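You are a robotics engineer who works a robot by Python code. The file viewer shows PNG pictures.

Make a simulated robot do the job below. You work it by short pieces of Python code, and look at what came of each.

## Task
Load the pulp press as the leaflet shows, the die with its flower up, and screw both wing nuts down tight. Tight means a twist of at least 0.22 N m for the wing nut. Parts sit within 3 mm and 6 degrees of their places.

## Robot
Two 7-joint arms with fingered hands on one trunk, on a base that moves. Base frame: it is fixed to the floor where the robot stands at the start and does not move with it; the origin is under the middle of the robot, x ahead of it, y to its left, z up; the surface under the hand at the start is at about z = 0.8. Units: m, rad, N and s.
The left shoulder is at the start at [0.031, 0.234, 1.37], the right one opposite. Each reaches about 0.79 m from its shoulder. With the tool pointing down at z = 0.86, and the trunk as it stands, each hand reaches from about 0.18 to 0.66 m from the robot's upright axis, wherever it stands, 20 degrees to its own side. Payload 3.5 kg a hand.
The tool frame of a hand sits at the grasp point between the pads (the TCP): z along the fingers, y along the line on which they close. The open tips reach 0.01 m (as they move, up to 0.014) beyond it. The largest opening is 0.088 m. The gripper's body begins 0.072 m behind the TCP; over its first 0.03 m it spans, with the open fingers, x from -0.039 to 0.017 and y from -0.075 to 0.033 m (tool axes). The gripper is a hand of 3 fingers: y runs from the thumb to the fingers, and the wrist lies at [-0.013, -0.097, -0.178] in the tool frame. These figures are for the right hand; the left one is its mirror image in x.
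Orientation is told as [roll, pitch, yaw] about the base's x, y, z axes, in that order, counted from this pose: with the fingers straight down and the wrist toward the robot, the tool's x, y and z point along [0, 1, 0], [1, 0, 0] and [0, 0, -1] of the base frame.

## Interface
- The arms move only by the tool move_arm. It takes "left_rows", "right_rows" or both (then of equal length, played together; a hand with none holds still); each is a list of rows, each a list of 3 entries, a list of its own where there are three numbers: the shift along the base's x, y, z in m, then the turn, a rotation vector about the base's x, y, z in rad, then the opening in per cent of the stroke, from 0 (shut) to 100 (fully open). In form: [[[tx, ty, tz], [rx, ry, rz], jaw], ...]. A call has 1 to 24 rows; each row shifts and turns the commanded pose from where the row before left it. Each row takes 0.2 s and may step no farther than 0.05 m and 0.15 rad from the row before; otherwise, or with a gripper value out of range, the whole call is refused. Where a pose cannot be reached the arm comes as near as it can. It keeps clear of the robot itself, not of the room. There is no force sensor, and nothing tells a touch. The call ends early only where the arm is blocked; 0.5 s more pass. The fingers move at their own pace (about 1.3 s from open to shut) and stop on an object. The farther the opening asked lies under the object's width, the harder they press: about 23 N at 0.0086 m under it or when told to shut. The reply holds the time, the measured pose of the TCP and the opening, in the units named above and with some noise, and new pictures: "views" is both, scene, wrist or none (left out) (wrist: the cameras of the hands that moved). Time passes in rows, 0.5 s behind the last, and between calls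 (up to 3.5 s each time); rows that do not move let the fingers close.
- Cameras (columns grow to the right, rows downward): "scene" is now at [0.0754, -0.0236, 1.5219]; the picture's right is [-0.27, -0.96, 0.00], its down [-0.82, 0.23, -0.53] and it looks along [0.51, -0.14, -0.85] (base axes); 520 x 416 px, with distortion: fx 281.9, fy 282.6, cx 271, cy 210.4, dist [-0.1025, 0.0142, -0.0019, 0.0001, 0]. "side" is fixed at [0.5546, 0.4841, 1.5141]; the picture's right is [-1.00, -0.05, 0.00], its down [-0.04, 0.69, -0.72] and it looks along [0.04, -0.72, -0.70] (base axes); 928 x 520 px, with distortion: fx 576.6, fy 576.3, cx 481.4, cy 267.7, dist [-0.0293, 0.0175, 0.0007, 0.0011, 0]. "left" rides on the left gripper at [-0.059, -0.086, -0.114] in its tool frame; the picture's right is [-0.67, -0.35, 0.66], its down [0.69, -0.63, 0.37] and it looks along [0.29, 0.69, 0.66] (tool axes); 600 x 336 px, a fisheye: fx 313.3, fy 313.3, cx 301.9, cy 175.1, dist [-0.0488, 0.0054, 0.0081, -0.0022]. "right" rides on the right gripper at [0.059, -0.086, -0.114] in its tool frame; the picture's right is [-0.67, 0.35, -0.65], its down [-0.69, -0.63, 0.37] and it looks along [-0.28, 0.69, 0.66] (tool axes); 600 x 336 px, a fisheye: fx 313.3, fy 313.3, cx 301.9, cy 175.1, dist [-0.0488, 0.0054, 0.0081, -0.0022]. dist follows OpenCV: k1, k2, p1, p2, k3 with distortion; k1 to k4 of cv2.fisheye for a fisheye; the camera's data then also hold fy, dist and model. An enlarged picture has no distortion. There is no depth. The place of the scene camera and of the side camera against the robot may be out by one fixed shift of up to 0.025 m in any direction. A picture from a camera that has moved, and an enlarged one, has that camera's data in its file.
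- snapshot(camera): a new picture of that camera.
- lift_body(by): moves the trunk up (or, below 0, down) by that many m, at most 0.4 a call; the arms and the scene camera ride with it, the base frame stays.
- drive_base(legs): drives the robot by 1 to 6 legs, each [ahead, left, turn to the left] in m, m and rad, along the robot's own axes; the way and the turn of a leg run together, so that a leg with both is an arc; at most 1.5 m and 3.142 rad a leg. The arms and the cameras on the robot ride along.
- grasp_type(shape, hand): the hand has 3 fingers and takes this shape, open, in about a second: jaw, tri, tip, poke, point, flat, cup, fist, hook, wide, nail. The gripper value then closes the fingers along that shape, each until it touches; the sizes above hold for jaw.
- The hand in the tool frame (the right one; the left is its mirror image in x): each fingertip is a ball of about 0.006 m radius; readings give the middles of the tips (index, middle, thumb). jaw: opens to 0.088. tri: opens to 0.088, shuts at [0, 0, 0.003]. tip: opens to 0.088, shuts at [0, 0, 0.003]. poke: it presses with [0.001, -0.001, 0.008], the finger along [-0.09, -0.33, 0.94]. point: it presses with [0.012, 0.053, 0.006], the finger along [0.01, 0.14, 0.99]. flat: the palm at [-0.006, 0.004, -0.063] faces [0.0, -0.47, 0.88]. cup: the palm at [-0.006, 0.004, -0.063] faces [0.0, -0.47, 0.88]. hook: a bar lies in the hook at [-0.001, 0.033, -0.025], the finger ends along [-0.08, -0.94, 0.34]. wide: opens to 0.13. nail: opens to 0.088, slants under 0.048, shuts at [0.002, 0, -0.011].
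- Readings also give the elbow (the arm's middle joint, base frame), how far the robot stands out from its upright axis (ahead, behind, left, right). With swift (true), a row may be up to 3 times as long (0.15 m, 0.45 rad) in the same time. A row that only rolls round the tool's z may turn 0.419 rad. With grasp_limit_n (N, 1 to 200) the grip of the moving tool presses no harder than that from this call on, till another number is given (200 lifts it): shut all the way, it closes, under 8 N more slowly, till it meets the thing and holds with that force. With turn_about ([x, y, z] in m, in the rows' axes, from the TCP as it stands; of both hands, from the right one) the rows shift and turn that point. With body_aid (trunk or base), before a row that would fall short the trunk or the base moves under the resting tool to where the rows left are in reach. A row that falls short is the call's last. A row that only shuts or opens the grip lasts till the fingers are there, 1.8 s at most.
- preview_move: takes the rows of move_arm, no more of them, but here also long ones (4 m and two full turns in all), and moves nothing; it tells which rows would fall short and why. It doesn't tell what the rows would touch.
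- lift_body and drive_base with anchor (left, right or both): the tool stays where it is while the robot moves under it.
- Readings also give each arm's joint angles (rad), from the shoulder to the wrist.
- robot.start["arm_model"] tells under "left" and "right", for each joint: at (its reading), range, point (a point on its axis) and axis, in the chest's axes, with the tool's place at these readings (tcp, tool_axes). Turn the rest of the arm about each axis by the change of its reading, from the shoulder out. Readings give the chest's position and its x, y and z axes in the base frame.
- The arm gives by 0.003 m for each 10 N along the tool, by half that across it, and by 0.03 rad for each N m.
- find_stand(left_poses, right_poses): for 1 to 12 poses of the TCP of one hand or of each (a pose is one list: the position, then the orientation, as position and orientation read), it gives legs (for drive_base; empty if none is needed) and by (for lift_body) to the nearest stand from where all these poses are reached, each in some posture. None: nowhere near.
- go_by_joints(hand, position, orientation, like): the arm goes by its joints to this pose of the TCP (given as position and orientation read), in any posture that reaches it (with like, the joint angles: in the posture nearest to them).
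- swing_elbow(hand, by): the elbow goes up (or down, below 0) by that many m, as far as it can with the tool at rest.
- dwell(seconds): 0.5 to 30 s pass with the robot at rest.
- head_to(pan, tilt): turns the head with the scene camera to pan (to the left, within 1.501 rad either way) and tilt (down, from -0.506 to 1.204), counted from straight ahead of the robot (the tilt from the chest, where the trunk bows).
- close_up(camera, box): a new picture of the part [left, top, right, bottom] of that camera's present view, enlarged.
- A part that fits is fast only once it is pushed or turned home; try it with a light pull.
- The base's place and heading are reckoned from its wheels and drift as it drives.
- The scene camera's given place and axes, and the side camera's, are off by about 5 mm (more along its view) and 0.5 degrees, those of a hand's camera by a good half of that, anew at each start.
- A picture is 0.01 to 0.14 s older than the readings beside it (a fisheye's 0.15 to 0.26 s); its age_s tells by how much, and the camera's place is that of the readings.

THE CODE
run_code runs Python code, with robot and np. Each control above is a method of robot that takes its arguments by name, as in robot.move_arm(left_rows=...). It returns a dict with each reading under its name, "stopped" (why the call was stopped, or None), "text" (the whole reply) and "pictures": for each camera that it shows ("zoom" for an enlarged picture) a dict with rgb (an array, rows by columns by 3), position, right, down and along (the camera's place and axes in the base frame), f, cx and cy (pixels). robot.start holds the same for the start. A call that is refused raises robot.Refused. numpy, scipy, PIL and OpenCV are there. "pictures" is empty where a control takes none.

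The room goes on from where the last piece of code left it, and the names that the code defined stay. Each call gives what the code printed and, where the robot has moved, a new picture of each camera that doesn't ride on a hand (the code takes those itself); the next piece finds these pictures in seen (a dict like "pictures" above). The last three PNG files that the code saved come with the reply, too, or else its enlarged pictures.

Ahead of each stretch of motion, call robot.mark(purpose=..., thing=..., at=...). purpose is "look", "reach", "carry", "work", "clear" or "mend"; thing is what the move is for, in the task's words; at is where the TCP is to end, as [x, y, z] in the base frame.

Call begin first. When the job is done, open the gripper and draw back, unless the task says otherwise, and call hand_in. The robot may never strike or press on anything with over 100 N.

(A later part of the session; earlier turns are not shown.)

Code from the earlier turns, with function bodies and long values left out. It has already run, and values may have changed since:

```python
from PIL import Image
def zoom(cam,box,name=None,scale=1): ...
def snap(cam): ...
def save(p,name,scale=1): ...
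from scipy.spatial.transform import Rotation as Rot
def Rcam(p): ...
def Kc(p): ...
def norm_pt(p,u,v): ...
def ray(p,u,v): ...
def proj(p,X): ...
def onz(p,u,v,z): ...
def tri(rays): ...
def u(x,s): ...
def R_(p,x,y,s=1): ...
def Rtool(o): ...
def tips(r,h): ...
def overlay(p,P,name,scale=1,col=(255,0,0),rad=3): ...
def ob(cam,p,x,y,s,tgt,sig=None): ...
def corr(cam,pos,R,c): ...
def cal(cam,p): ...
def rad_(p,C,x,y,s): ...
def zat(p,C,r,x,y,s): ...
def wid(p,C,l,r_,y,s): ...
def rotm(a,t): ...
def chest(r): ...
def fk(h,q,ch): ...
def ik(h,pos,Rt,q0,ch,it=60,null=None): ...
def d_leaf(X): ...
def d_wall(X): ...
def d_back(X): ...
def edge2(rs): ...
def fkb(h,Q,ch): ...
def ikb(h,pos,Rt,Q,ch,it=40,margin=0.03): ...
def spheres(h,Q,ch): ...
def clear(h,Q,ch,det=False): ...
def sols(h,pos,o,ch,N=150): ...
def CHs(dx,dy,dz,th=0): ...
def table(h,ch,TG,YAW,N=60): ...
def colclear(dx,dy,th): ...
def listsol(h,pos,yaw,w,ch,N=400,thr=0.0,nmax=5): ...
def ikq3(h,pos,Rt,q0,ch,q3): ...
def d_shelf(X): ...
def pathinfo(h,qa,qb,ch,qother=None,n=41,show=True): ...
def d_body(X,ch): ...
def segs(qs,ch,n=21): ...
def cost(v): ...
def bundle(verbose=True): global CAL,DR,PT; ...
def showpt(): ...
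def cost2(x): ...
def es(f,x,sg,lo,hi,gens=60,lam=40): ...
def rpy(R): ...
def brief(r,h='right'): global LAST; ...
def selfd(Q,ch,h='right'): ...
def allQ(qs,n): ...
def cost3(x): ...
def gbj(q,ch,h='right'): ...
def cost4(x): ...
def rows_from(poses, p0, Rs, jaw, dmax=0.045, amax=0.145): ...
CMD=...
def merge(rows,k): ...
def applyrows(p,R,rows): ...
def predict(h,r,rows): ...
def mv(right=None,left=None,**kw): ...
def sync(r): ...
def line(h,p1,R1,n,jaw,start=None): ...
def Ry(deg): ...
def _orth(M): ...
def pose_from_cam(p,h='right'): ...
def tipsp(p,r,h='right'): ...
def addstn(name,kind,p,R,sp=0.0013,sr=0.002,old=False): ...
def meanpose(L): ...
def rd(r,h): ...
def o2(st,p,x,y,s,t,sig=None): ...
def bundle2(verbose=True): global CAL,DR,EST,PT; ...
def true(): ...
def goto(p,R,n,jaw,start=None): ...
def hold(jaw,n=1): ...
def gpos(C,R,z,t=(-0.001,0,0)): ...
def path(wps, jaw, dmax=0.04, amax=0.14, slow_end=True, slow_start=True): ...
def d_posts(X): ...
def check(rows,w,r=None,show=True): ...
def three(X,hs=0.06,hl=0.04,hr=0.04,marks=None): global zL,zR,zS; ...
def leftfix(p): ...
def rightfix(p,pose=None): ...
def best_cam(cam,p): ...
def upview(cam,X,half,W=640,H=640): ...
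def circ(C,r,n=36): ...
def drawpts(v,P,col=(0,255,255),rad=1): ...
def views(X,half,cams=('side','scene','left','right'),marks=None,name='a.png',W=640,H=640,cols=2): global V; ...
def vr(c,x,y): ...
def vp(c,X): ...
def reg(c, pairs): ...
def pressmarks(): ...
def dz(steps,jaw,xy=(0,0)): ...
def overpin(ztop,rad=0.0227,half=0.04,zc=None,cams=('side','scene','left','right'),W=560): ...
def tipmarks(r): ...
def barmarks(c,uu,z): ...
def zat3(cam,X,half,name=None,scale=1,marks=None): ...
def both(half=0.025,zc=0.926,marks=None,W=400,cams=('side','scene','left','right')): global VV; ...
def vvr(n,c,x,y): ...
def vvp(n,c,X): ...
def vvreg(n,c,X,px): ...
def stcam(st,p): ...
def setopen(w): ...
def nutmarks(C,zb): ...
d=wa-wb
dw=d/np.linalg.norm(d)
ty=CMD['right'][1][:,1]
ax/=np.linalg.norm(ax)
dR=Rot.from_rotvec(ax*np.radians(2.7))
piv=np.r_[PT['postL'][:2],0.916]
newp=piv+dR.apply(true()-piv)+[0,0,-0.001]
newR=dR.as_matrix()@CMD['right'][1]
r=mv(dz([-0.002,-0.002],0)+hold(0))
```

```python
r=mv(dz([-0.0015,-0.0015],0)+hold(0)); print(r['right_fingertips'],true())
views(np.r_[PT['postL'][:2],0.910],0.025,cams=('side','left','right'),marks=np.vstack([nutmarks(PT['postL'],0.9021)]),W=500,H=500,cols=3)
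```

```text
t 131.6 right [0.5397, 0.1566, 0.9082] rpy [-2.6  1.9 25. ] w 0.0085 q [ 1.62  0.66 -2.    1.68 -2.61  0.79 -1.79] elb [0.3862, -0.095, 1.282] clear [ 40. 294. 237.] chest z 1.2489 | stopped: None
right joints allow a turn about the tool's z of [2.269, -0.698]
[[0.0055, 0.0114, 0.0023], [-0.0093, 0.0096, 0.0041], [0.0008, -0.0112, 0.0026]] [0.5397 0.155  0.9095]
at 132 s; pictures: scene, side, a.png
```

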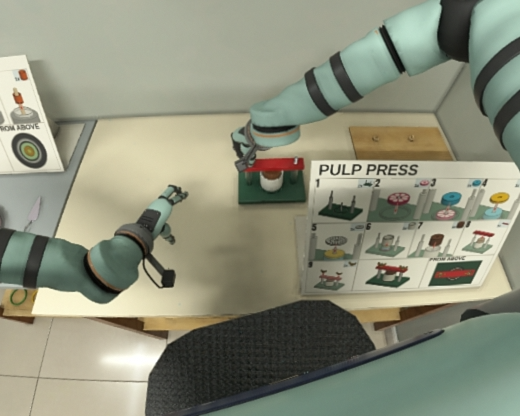

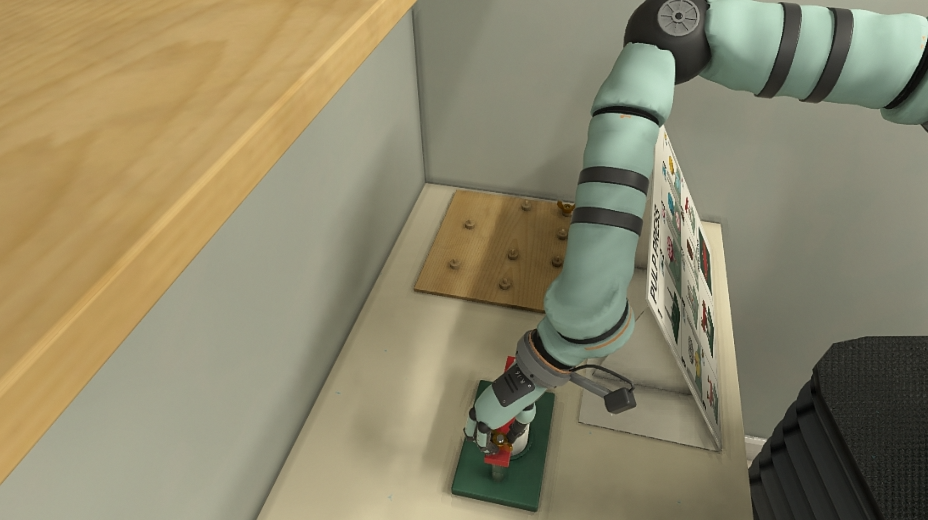

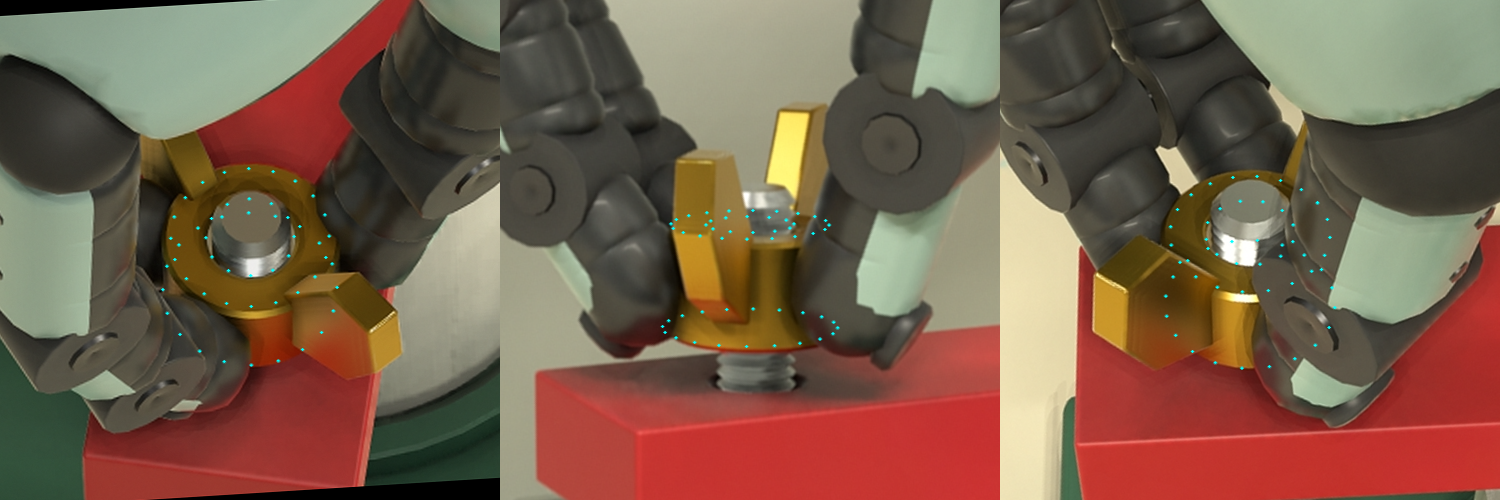

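```python
r=mv(dz([-0.001,-0.001],0)+hold(0)); print(r['right_fingertips'],true())
views(np.r_[PT['postL'][:2],0.910],0.025,cams=('side','left','right'),marks=np.vstack([nutmarks(PT['postL'],0.9001)]),W=500,H=500,cols=3)
```

```text
t 132.3 right [0.5401, 0.1556, 0.9084] rpy [-2.6  1.8 25.2] w 0.0094 q [ 1.61  0.66 -2.    1.68 -2.61  0.79 -1.8 ] elb [0.3828, -0.0945, 1.2798] clear [ 39. 295. 238.] chest z 1.2498 | stopped: None
right joints allow a turn about the tool's z of [2.269, -0.698]
[[0.0046, 0.0115, 0.0027], [-0.0094, 0.0089, 0.0033], [0.0015, -0.0109, 0.0021]] [0.5397 0.155  0.9075]
at 132 s; pictures: scene, side, a.png
```

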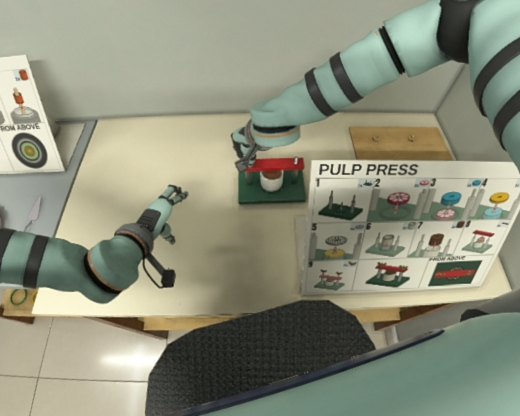

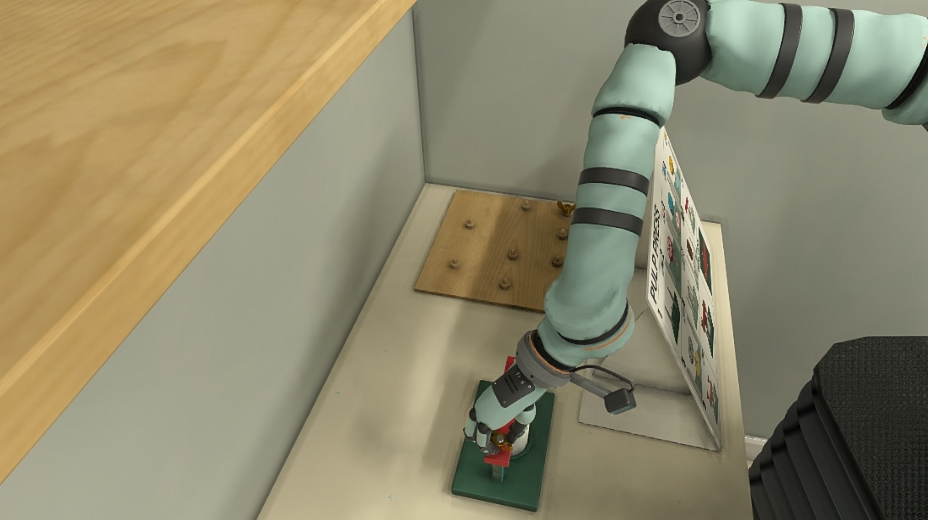

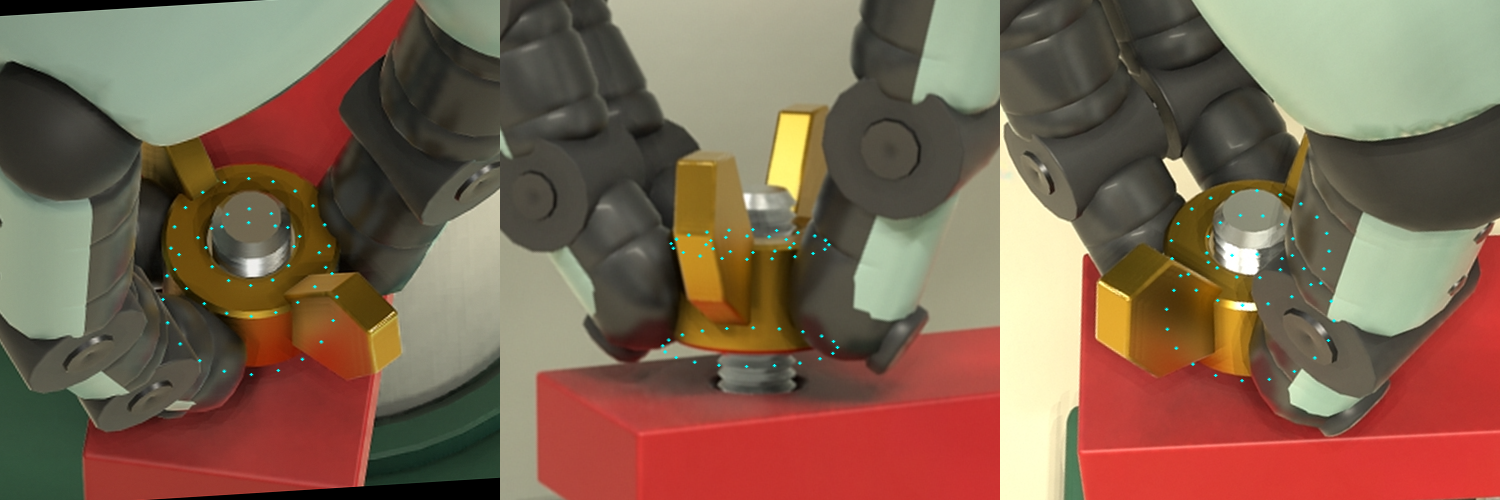

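```python
def turn(C,deg,jaw,dzt=0,step=0.148):
    n=int(np.ceil(abs(np.radians(deg))/step)); a=np.radians(deg)/n; rows=[]; p=true(); Rz=Rot.from_euler('z',a).as_matrix(); C=np.r_[C[:2],0]
    for i in range(n):
        q=C+Rz@(p-C)+[0,0,dzt/n]; rows.append([(q-p).tolist(),[0,0,a],jaw]); p=q
    return rows
for deg in (-170,-150,-135,-120):
    rows=turn(PT['postL'],deg,0); tx=robot.preview_move(right_rows=rows)['text']; print(deg,tx.split('\n')[0]); 
Q=check(turn(PT['postL'],-170,0),0.012)
```

```text
-170 right hand would fall short: row 19, 20, 21 (row 19: the arm is stretched; short by 0.001 m and 0.14 rad; the last pose is in reach with the trunk moved by -0.15 m; with body_aid the robot looks for a place from which the rows are in reach)
-150 every row is in reach
-135 every row is in reach
-120 every row is in reach
0 [0.538 0.157 0.911] [ 1.61  0.63 -1.99  1.68 -2.63  0.92 -1.72] [ 40. 302. 237.] post -5 left 104
1 [0.538 0.157 0.911] [ 1.61  0.6  -1.98  1.67 -2.63  1.03 -1.65] [ 44. 305. 236.] post -6 left 92
2 [0.538 0.157 0.911] [ 1.62  0.57 -1.97  1.65 -2.62  1.14 -1.58] [ 49. 305. 236.] post -6 left 83
3 [0.538 0.158 0.911] [ 1.62  0.53 -1.96  1.62 -2.59  1.24 -1.52] [ 55. 305. 236.] post -6 left 77
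4 [0.538 0.158 0.911] [ 1.62  0.49 -1.95  1.58 -2.56  1.34 -1.47] [ 62. 305. 238.] post -7 left 74
5 [0.538 0.158 0.911] [ 1.62  0.46 -1.94  1.54 -2.52  1.42 -1.42] [ 69. 305. 238.] post -7 left 75
6 [0.538 0.158 0.911] [ 1.62  0.42 -1.93  1.48 -2.47  1.5  -1.38] [ 75. 305. 239.] post -7 left 80
7 [0.538 0.158 0.911] [ 1.62  0.38 -1.92  1.42 -2.43  1.58 -1.34] [ 82. 305. 240.] post -7 left 88
8 [0.538 0.158 0.911] [ 1.61  0.35 -1.91  1.34 -2.39  1.65 -1.31] [ 86. 305. 242.] post -7 left 97
9 [0.539 0.158 0.911] [ 1.6   0.31 -1.89  1.27 -2.35  1.72 -1.28] [ 90. 305. 244.] post -7 left 106
10 [0.539 0.158 0.911] [ 1.6   0.28 -1.88  1.18 -2.31  1.79 -1.25] [ 94. 305. 245.] post -7 left 107
11 [0.539 0.158 0.911] [ 1.58  0.24 -1.87  1.09 -2.27  1.85 -1.23] [ 95. 305. 236.] post -7 left 109
12 [0.539 0.158 0.911] [ 1.57  0.21 -1.87  1.   -2.23  1.91 -1.2 ] [ 96. 305. 221.] post -7 left 112
13 [0.539 0.158 0.911] [ 1.56  0.17 -1.86  0.89 -2.2   1.97 -1.18] [ 94. 305. 207.] post -6 left 115
14 [0.539 0.158 0.911] [ 1.54  0.13 -1.85  0.78 -2.17  2.03 -1.17] [ 92. 305. 194.] post -6 left 120
15 [0.539 0.158 0.911] [ 1.53  0.09 -1.85  0.65 -2.14  2.09 -1.16] [ 87. 305. 181.] post -6 left 126
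16 [0.54  0.158 0.911] [ 1.51  0.03 -1.86  0.49 -2.12  2.16 -1.17] [ 81. 305. 171.] post -5 left 132
17 [0.539 0.157 0.911] [ 1.47 -0.09 -1.89  0.2  -2.11  2.26 -1.27] [ 74. 304. 162.] post -4 left 139
18 [0.535 0.155 0.912] [ 1.47 -0.06 -1.84  0.22 -2.1   2.29 -1.16] [ 72. 304. 159.] post -1 left 146
19 [0.532 0.159 0.916] [ 1.53 -0.02 -2.19  0.31 -1.58  2.18 -0.96] [ 83. 305. 159.] post 0 left 149
20 [0.528 0.164 0.917] [ 1.57 -0.03 -2.43  0.34 -1.2   2.11 -0.83] [ 91. 305. 161.] post 3 left 148
at 132 s; pictures: scene, side
```

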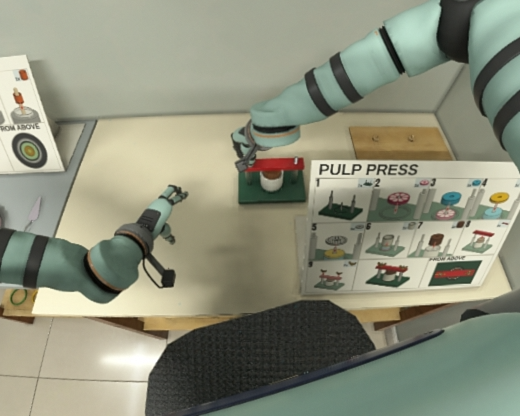

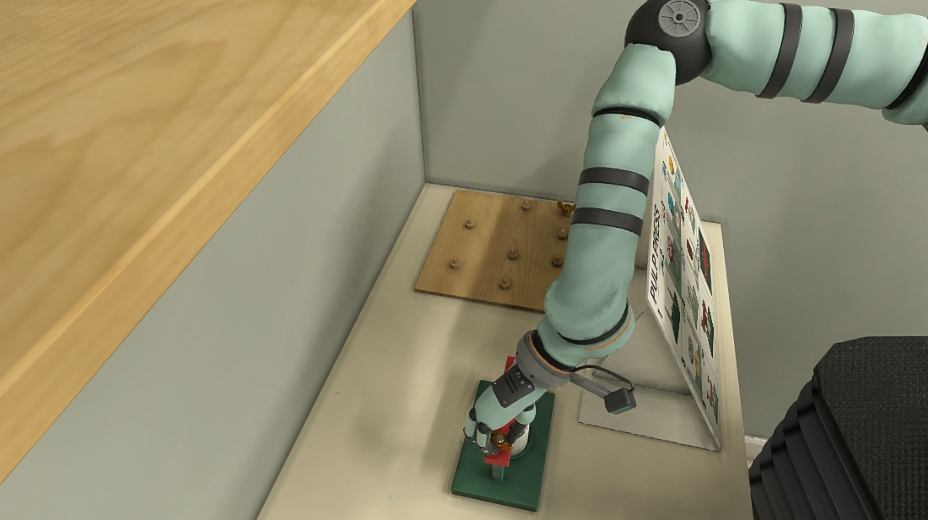

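```python
def nutview(post,zb=None,cams=('side','scene','left'),W=560):
    P=PT[post]; mk=np.vstack([circ(P,0.003,12)]+([nutmarks(P,zb)] if zb else []))
    views(np.r_[P[:2],0.909],0.028,cams=cams,marks=mk,W=W,H=W,cols=3)
robot.mark(purpose='work',thing='wing nut',at=[0.5408,0.156,0.907])
r=mv(turn(PT['postL'],-125,0,dzt=-0.0002)+hold(0)); print(r['right_fingertips'],true())
nutview('postL',cams=('right','scene','left'))
```

```text
t 135.7 right [0.5435, 0.1556, 0.9063] rpy [ -2.8   1.8 -99.6] w 0.0095 q [ 1.55  0.11 -1.89  0.72 -2.1   2.03 -1.15] elb [0.3681, 0.0616, 1.2143] clear [ 92. 305. 185.] chest z 1.2491 | stopped: None
right joints allow a turn about the tool's z of [0.175, -4.189]
[[0.0053, 0.0097, 0.0029], [-0.0095, 0.0104, 0.0024], [-0.001, -0.0103, 0.0015]] [0.5414 0.1559 0.9073]
at 136 s; pictures: scene, side, a.png
```

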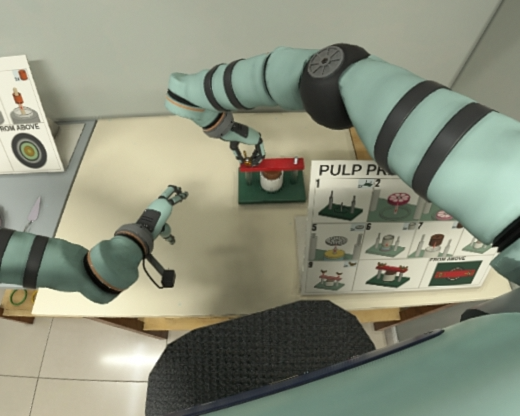

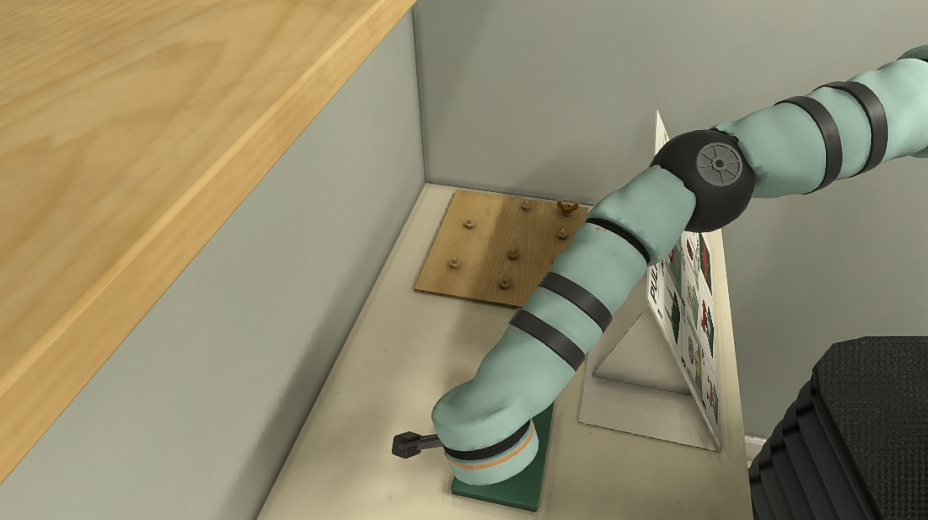

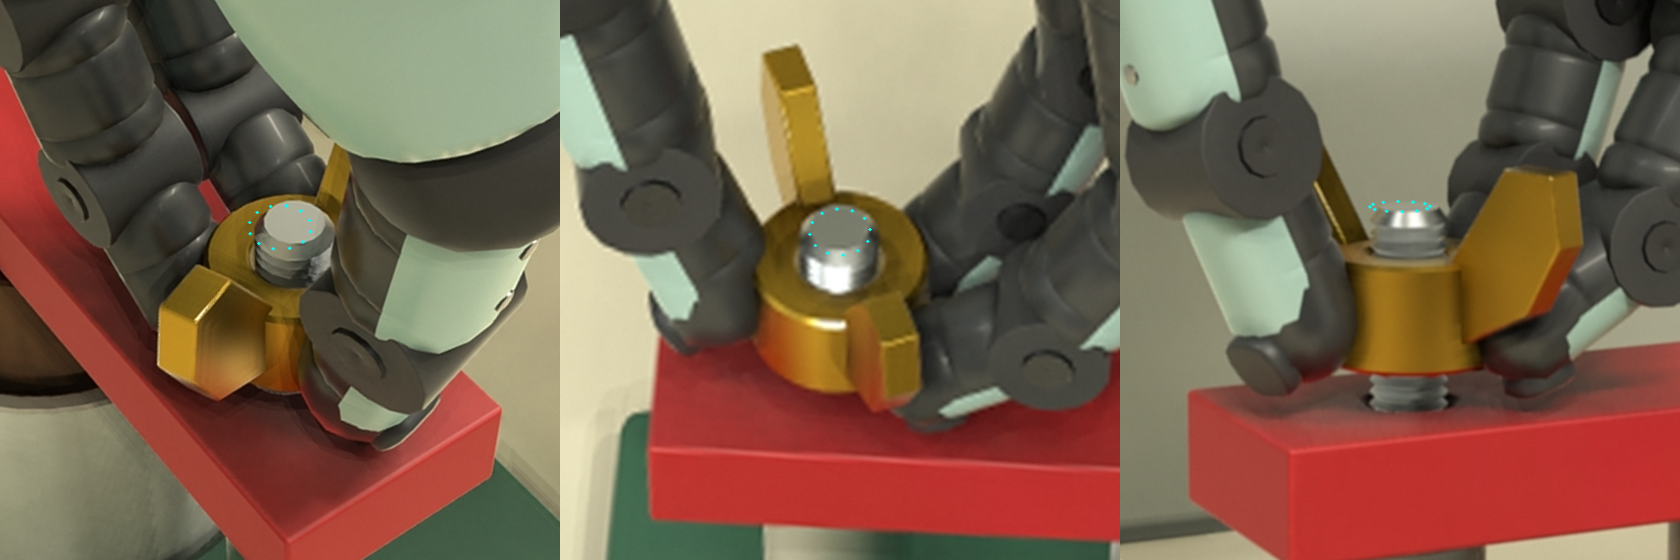

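```python
TH=np.array([0,-0.0328,0.002])
def thumb_at(C,ang,z,R,rho=0.0188):
    a=np.radians(ang); return np.r_[C[:2]+rho*np.array([np.cos(a),np.sin(a)]),z]-R@TH
def circle_rows(C,a0,a1,z0,z1,R,start,jaw=60,step=30,rho=0.0188):
    n=int(np.ceil(abs(a1-a0)/step-1e-6)); p=start.copy(); rows=[]
    for i in range(1,n+1):
        q=thumb_at(C,a0+(a1-a0)*i/n,z0+(z1-z0)*i/n,R,rho); rows.append([(q-p).tolist(),[0,0,0],jaw]); p=q
    return rows
RS=Ry(-72); C=PT['postL']
r=mv([[[0,0,0.002],[0,0,0],0]]+hold(60)); print(r['right_fingertips'])
P0=thumb_at(C,80,0.9125,RS,0.0195)
rows=goto(P0,RS,4,60)+circle_rows(C,80,-160,0.9125,0.912,RS,P0)
Q=check(rows,0.053,show=False)
r=mv(rows); print(r['right_fingertips'],true()); ANG=-160
nutview('postL',cams=('right','scene','left'))
```

```text
t 137.8 right [0.542, 0.1554, 0.9064] rpy [ -3.    1.9 -99.8] w 0.0526 q [ 1.55  0.11 -1.89  0.73 -2.1   2.03 -1.15] elb [0.3686, 0.0586, 1.2149] clear [ 93. 305. 186.] chest z 1.2491 | stopped: None
right joints allow a turn about the tool's z of [0.175, -4.189]
[[0.0047, 0.0324, 0.003], [-0.0099, 0.0324, 0.0036], [0.0, -0.0331, 0.0032]]
12 rows; min leaf/wall/back [ 88. 305. 195.] post 5 left 111 end q [ 1.62  0.37 -1.94  1.32 -2.28  1.79 -1.06]
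t 140.7 right [0.5344, 0.1154, 0.9126] rpy [  0.1   0.1 -71.9] w 0.05 q [ 1.62  0.39 -1.92  1.34 -2.3   1.81 -1.06] elb [0.3874, -0.0113, 1.2545] clear [ 87. 305. 245.] chest z 1.2483 | stopped: None
right joints allow a turn about the tool's z of [1.396, -4.363]
[[0.0047, 0.0324, 0.003], [-0.0099, 0.0324, 0.0036], [-0.0028, -0.0299, 0.0016]] [0.5333 0.1174 0.914 ]
at 141 s; pictures: scene, side, a.png
```

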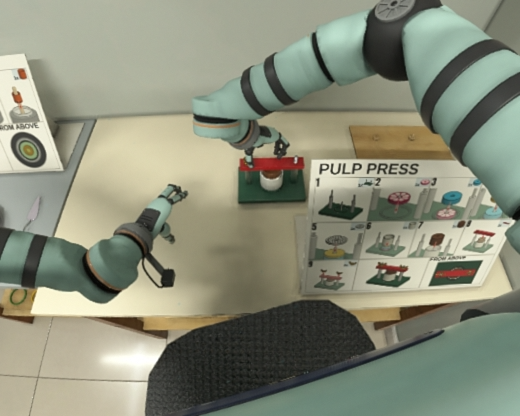

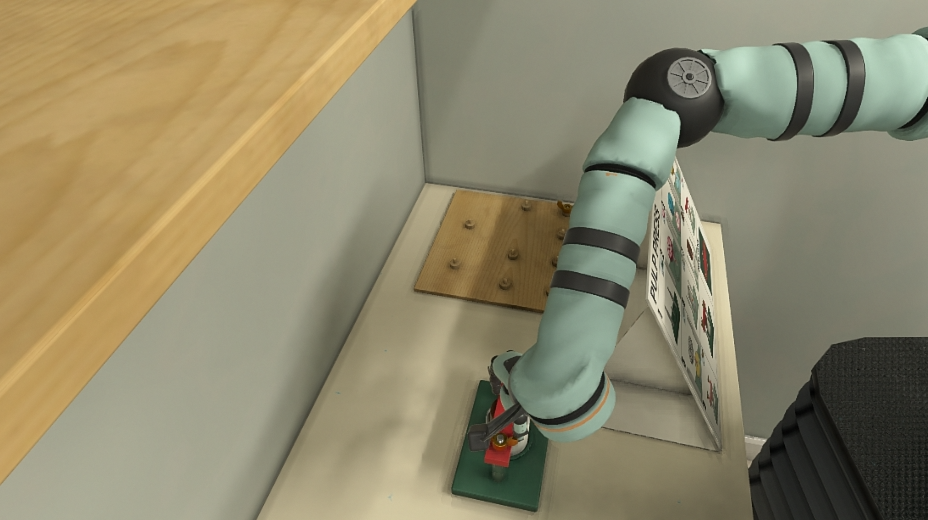

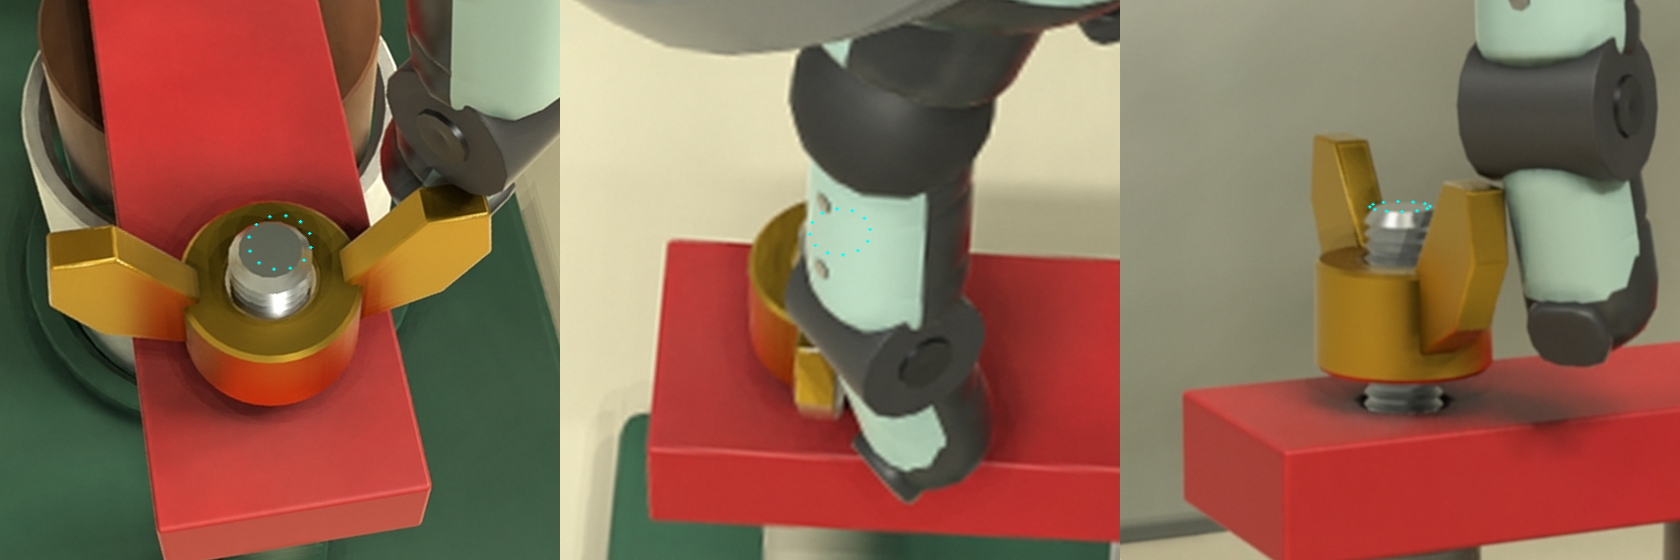

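```python
rows=circle_rows(C,ANG,ANG-720,0.912,0.9098,RS,true(),rho=0.0172); ANG-=720
r=mv(rows); print(r['right_fingertips'],true())
nutview('postL',cams=('right','side','left'))
```

```text
t 146.7 right [0.535, 0.115, 0.9109] rpy [  0.1   0.1 -72. ] w 0.0493 q [ 1.62  0.38 -1.93  1.33 -2.3   1.8  -1.06] elb [0.388, -0.012, 1.2559] clear [ 86. 305. 242.] chest z 1.2485 | stopped: None
right joints allow a turn about the tool's z of [1.222, -4.189]
[[0.0047, 0.0324, 0.003], [-0.0099, 0.0324, 0.0036], [-0.0028, -0.0299, 0.0016]] [0.5348 0.1179 0.9118]
at 147 s; pictures: scene, side, a.png
```

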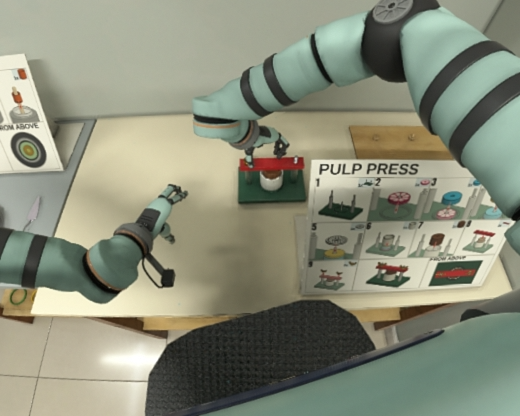

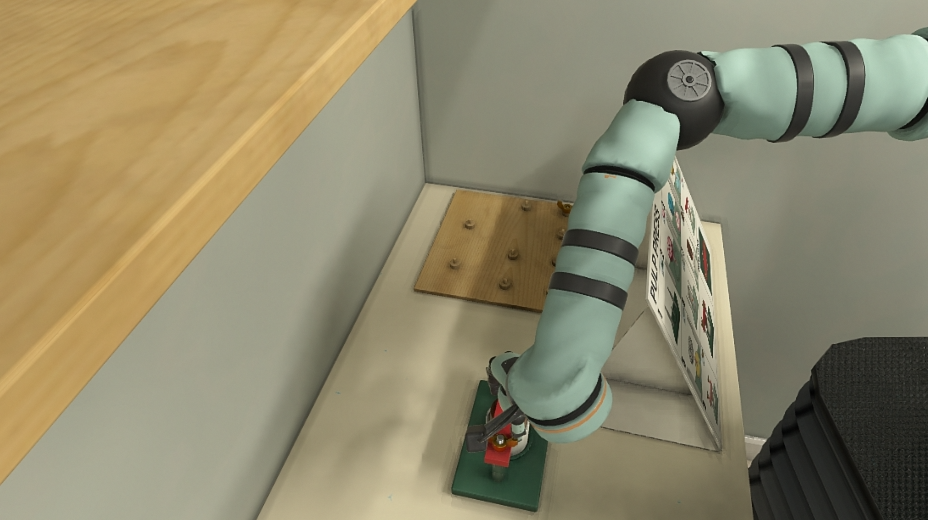

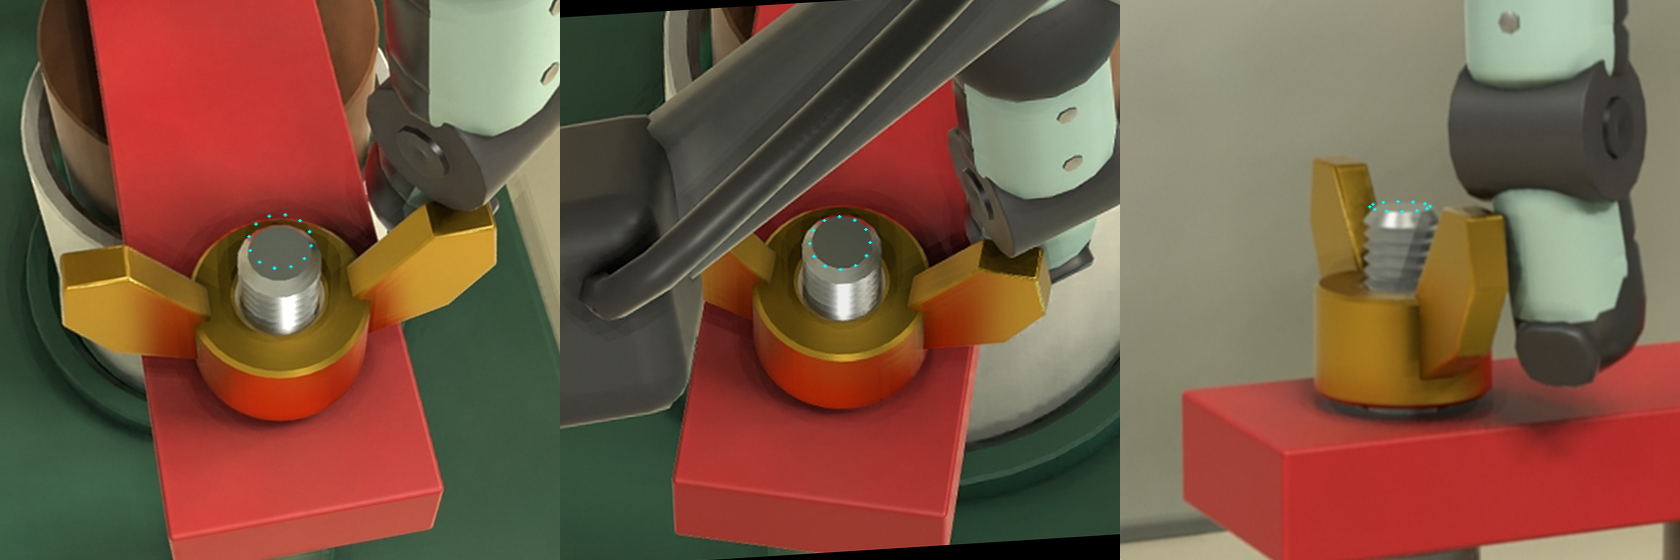

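```python
def wingangle(c,x,y,post,z):
    P=onz(V[c],x-V[c]['ox'],y-V[c]['oy'],z)-PT[post]; return round(np.degrees(np.arctan2(P[1],P[0])),1),round(np.hypot(P[0],P[1]),4)
gap0=upview('left',np.r_[C[:2],0.902],0.014,560,400)
rows=circle_rows(C,ANG,ANG-285,0.9098,0.9092,RS,true(),rho=0.0172); ANG-=285
r=mv(rows); print(r['right_fingertips'],true())
gap1=upview('left',np.r_[C[:2],0.902],0.014,560,400); save(np.hstack([gap0['rgb'],gap1['rgb']]),'b.png')
nutview('postL',cams=('right','side','scene'),W=460)
```

```text
t 149.9 right [0.5531, 0.1046, 0.9085] rpy [  0.1   0.1 -72. ] w 0.0493 q [ 1.6   0.39 -1.92  1.26 -2.31  1.78 -1.12] elb [0.3911, -0.014, 1.2484] clear [ 87. 305. 223.] chest z 1.2488 | stopped: None
right joints allow a turn about the tool's z of [1.047, -3.84]
[[0.0047, 0.0324, 0.003], [-0.0099, 0.0324, 0.0036], [0.0021, -0.0292, 0.0037]] [0.5524 0.1067 0.9112]
at 151 s; pictures: scene, side, b.png, a.png
```

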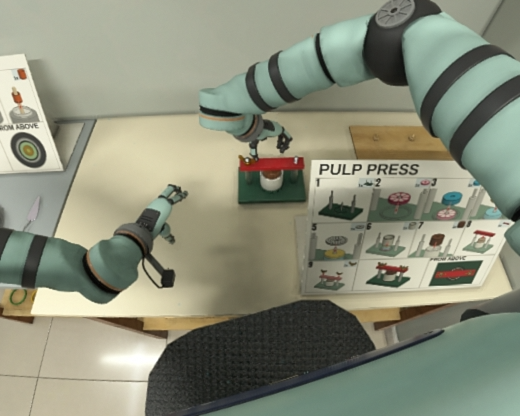

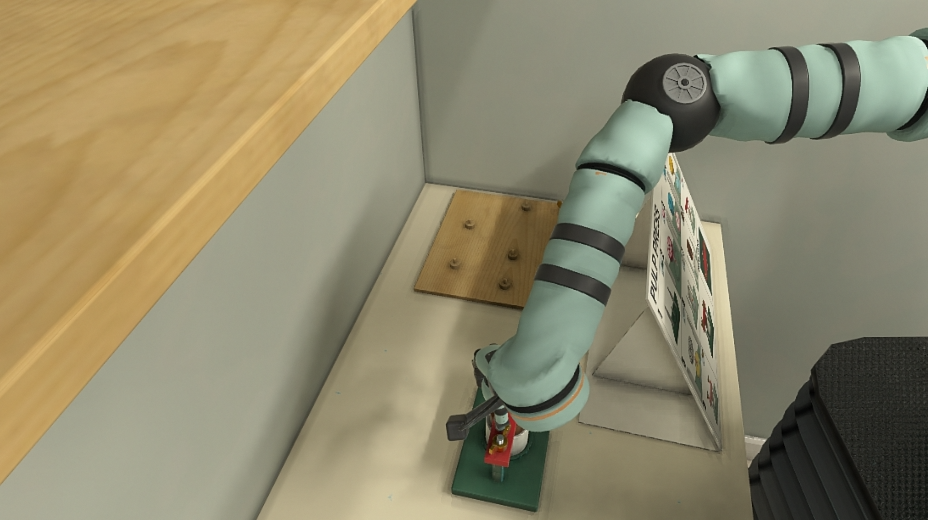

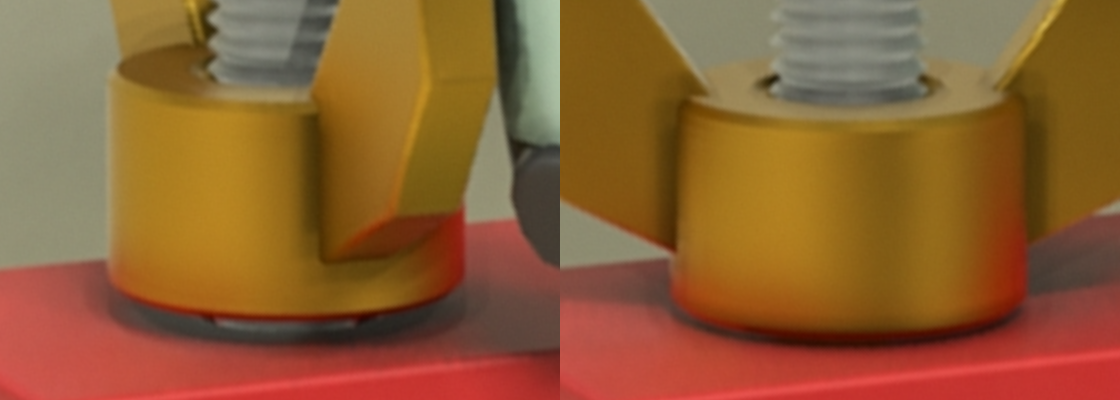

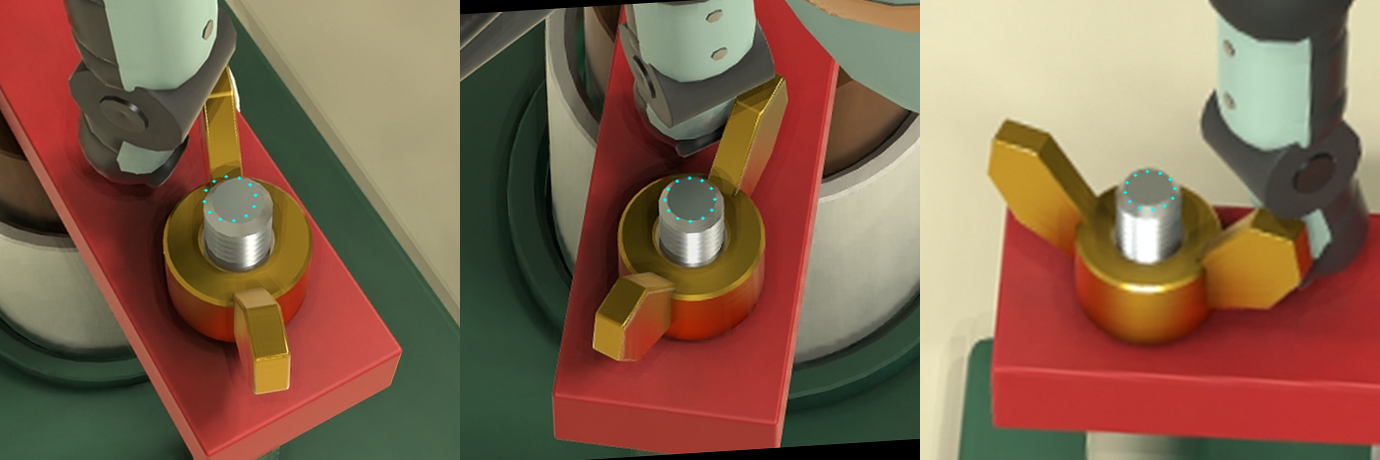

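```python
print('before',wingangle('side',770,85,'postL',0.9172),wingangle('side',622,291,'postL',0.9172))
rows=circle_rows(C,ANG,ANG-70,0.9092,0.9092,RS,true(),rho=0.0172,step=18); ANG-=70
r=mv(rows+hold(60,2)); print(r['right_fingertips'],true(),ANG%360)
gap2=upview('left',np.r_[C[:2],0.902],0.014,460,460)
nutview('postL',cams=('right','side','scene'),W=460); save(np.hstack([np.array(Image.open('a.png')),gap2['rgb']]),'a.png')
```

```text
before (np.float64(-123.1), np.float64(0.0184)) (np.float64(57.4), np.float64(0.0153))
t 152.1 right [0.5348, 0.114, 0.9085] rpy [  0.1   0.1 -71.9] w 0.0535 q [ 1.61  0.38 -1.92  1.32 -2.31  1.81 -1.07] elb [0.389, -0.0145, 1.2507] clear [ 84. 305. 241.] chest z 1.2488 | stopped: None
right joints allow a turn about the tool's z of [1.222, -4.189]
[[0.0047, 0.0324, 0.003], [-0.0099, 0.0324, 0.0036], [-0.001, -0.0333, 0.0029]] [0.5353 0.1166 0.9112] 205
at 152 s; pictures: scene, side, a.png
```

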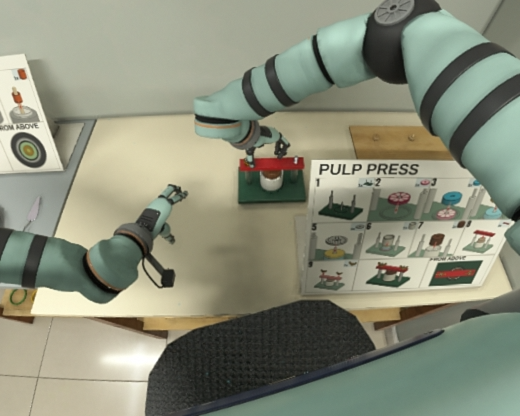

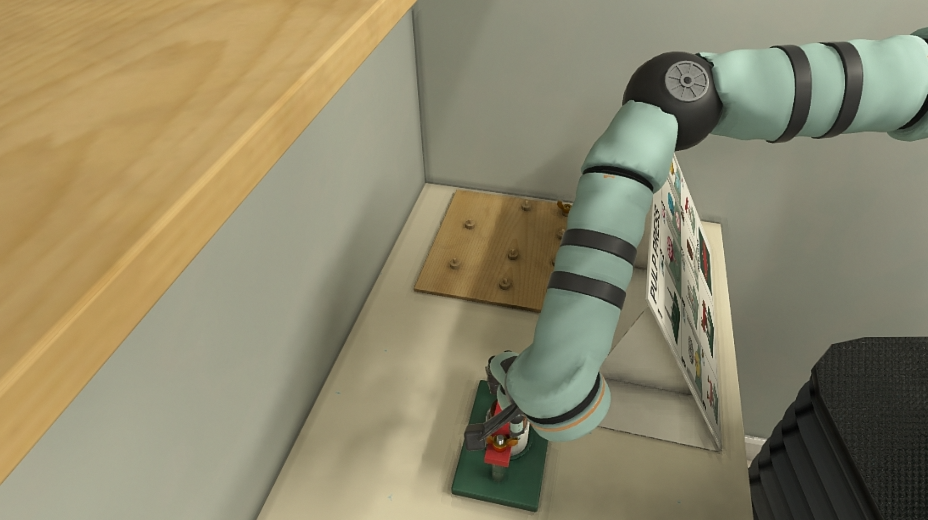

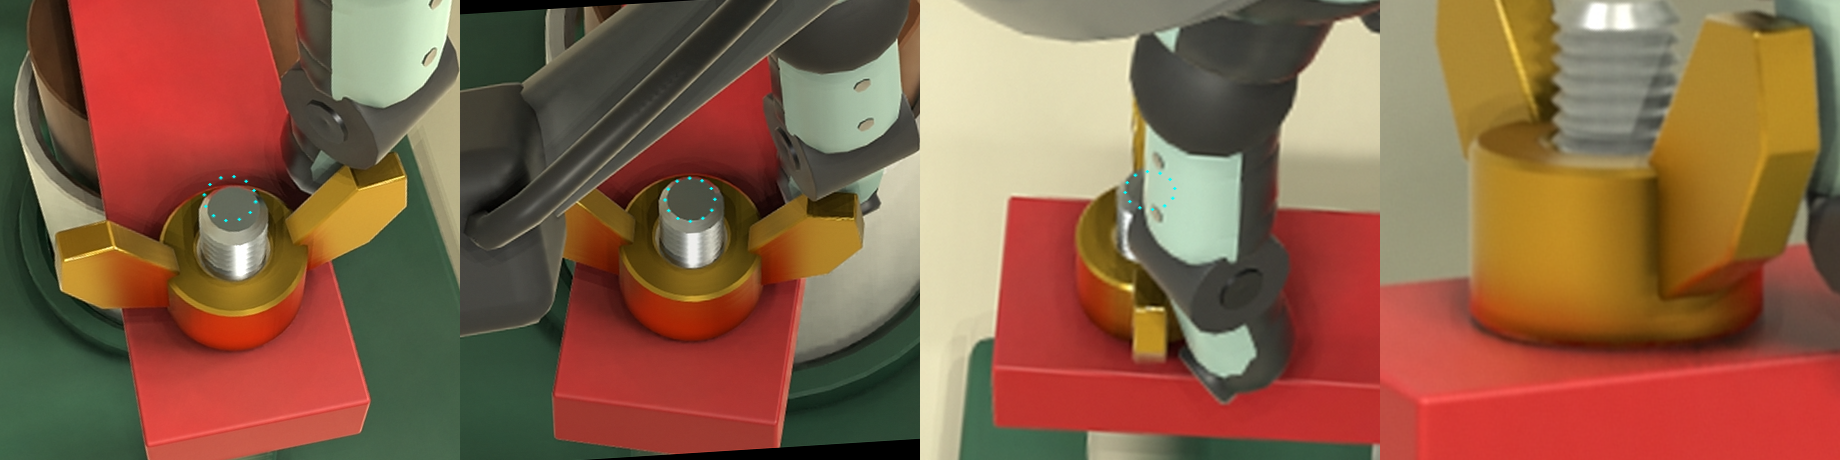

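```python
print('before',wingangle('side',835,207,'postL',0.917))
rows=circle_rows(C,ANG,ANG-25,0.9092,0.9092,RS,true(),rho=0.0172,step=13); ANG-=25
r=mv(rows+hold(60,2)); print(r['right_fingertips'],true(),ANG%360)
gap2=upview('left',np.r_[C[:2],0.902],0.014,460,460)
nutview('postL',cams=('right','side','scene'),W=460); save(np.hstack([np.array(Image.open('a.png')),gap2['rgb']]),'a.png')
```

```text
before (np.float64(174.5), np.float64(0.0176))
t 153.0 right [0.533, 0.1206, 0.9082] rpy [ -0.1   0.  -71.8] w 0.0541 q [ 1.61  0.36 -1.92  1.31 -2.31  1.81 -1.07] elb [0.389, -0.0059, 1.2499] clear [ 86. 305. 245.] chest z 1.2487 | stopped: None
right joints allow a turn about the tool's z of [1.222, -4.189]
[[0.0047, 0.0324, 0.003], [-0.0099, 0.0324, 0.0036], [-0.0015, -0.0335, 0.0034]] [0.5337 0.1238 0.9112] 180
at 153 s; pictures: scene, side, a.png
```

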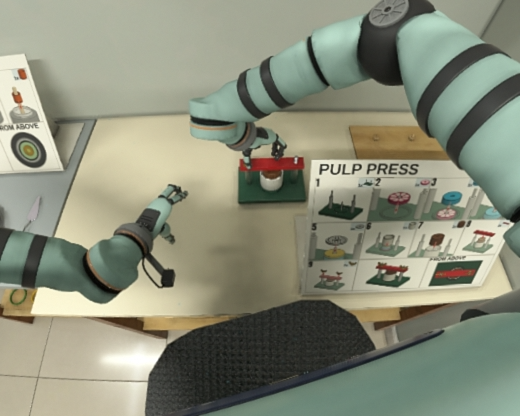

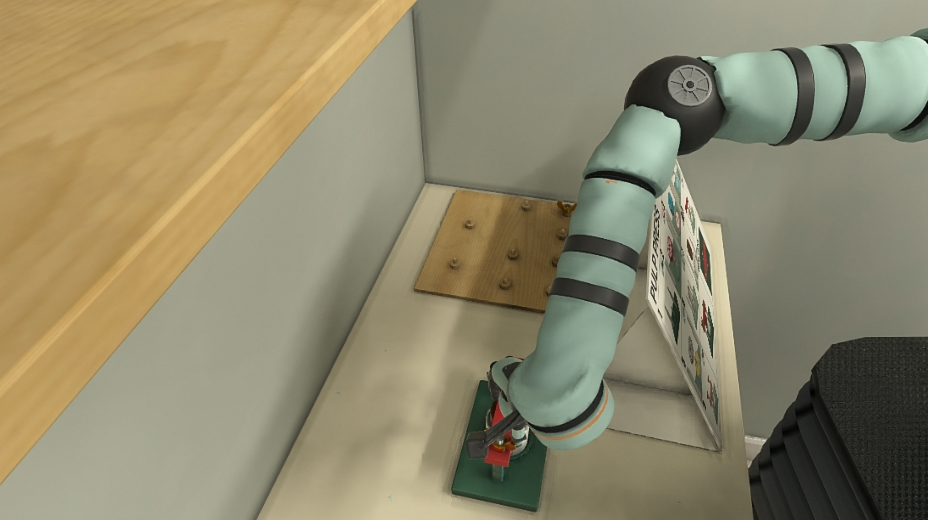

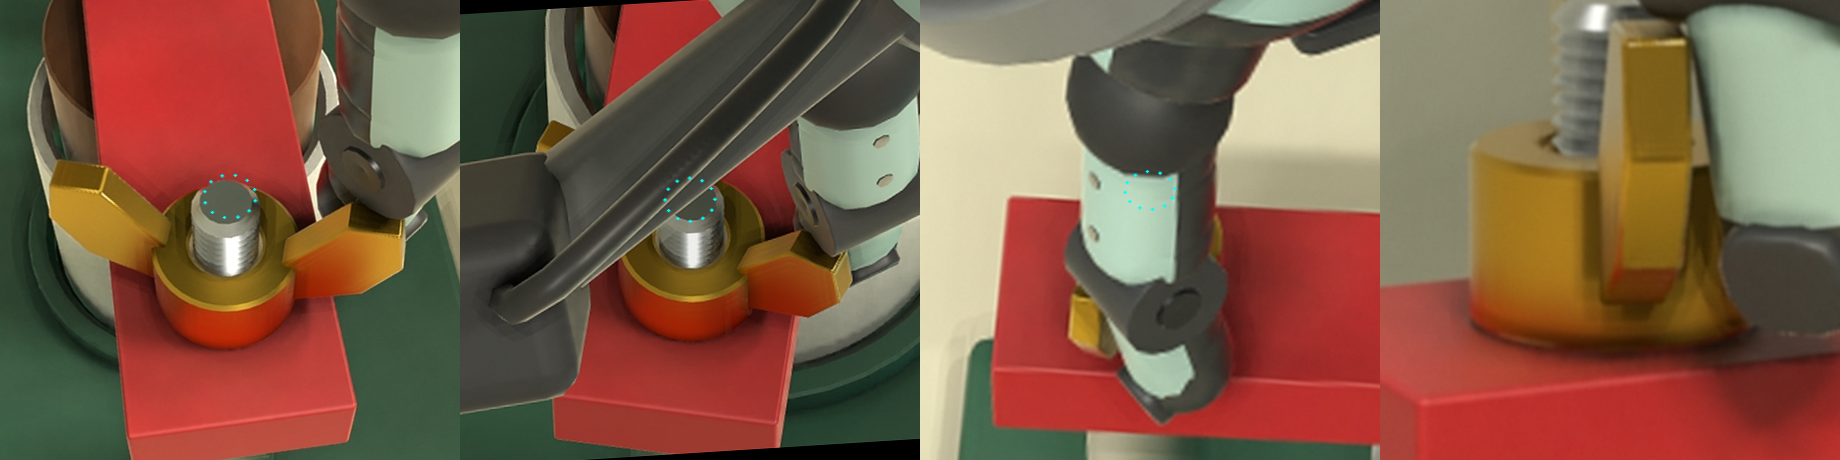

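```python
print('before',wingangle('side',822,245,'postL',0.917),wingangle('right',78,176,'postL',0.917),wingangle('right',373,218,'postL',0.917))
rows=circle_rows(C,ANG,ANG-30,0.9092,0.9095,RS,true(),rho=0.0172,step=10); ANG-=30
r=mv(rows+hold(60,2)); print(r['right_fingertips'],true(),ANG%360)
gap2=upview('left',np.r_[C[:2],0.905],0.024,460,460)
nutview('postL',cams=('right','side','scene'),W=460); save(np.hstack([np.array(Image.open('a.png')),gap2['rgb']]),'a.png')
```

```text
before (np.float64(156.4), np.float64(0.0172)) (np.float64(-25.4), np.float64(0.0179)) (np.float64(150.5), np.float64(0.0167))
t 154.2 right [0.5358, 0.1312, 0.91] rpy [  0.    0.  -71.8] w 0.0552 q [ 1.61  0.33 -1.92  1.27 -2.3   1.82 -1.09] elb [0.3893, 0.0029, 1.2486] clear [ 89. 305. 244.] chest z 1.2487 | stopped: None
right joints allow a turn about the tool's z of [1.047, -4.014]
[[0.0047, 0.0324, 0.003], [-0.0099, 0.0324, 0.0036], [0.0001, -0.0344, 0.0036]] [0.536  0.1324 0.9115] 150
at 154 s; pictures: scene, side, a.png
```

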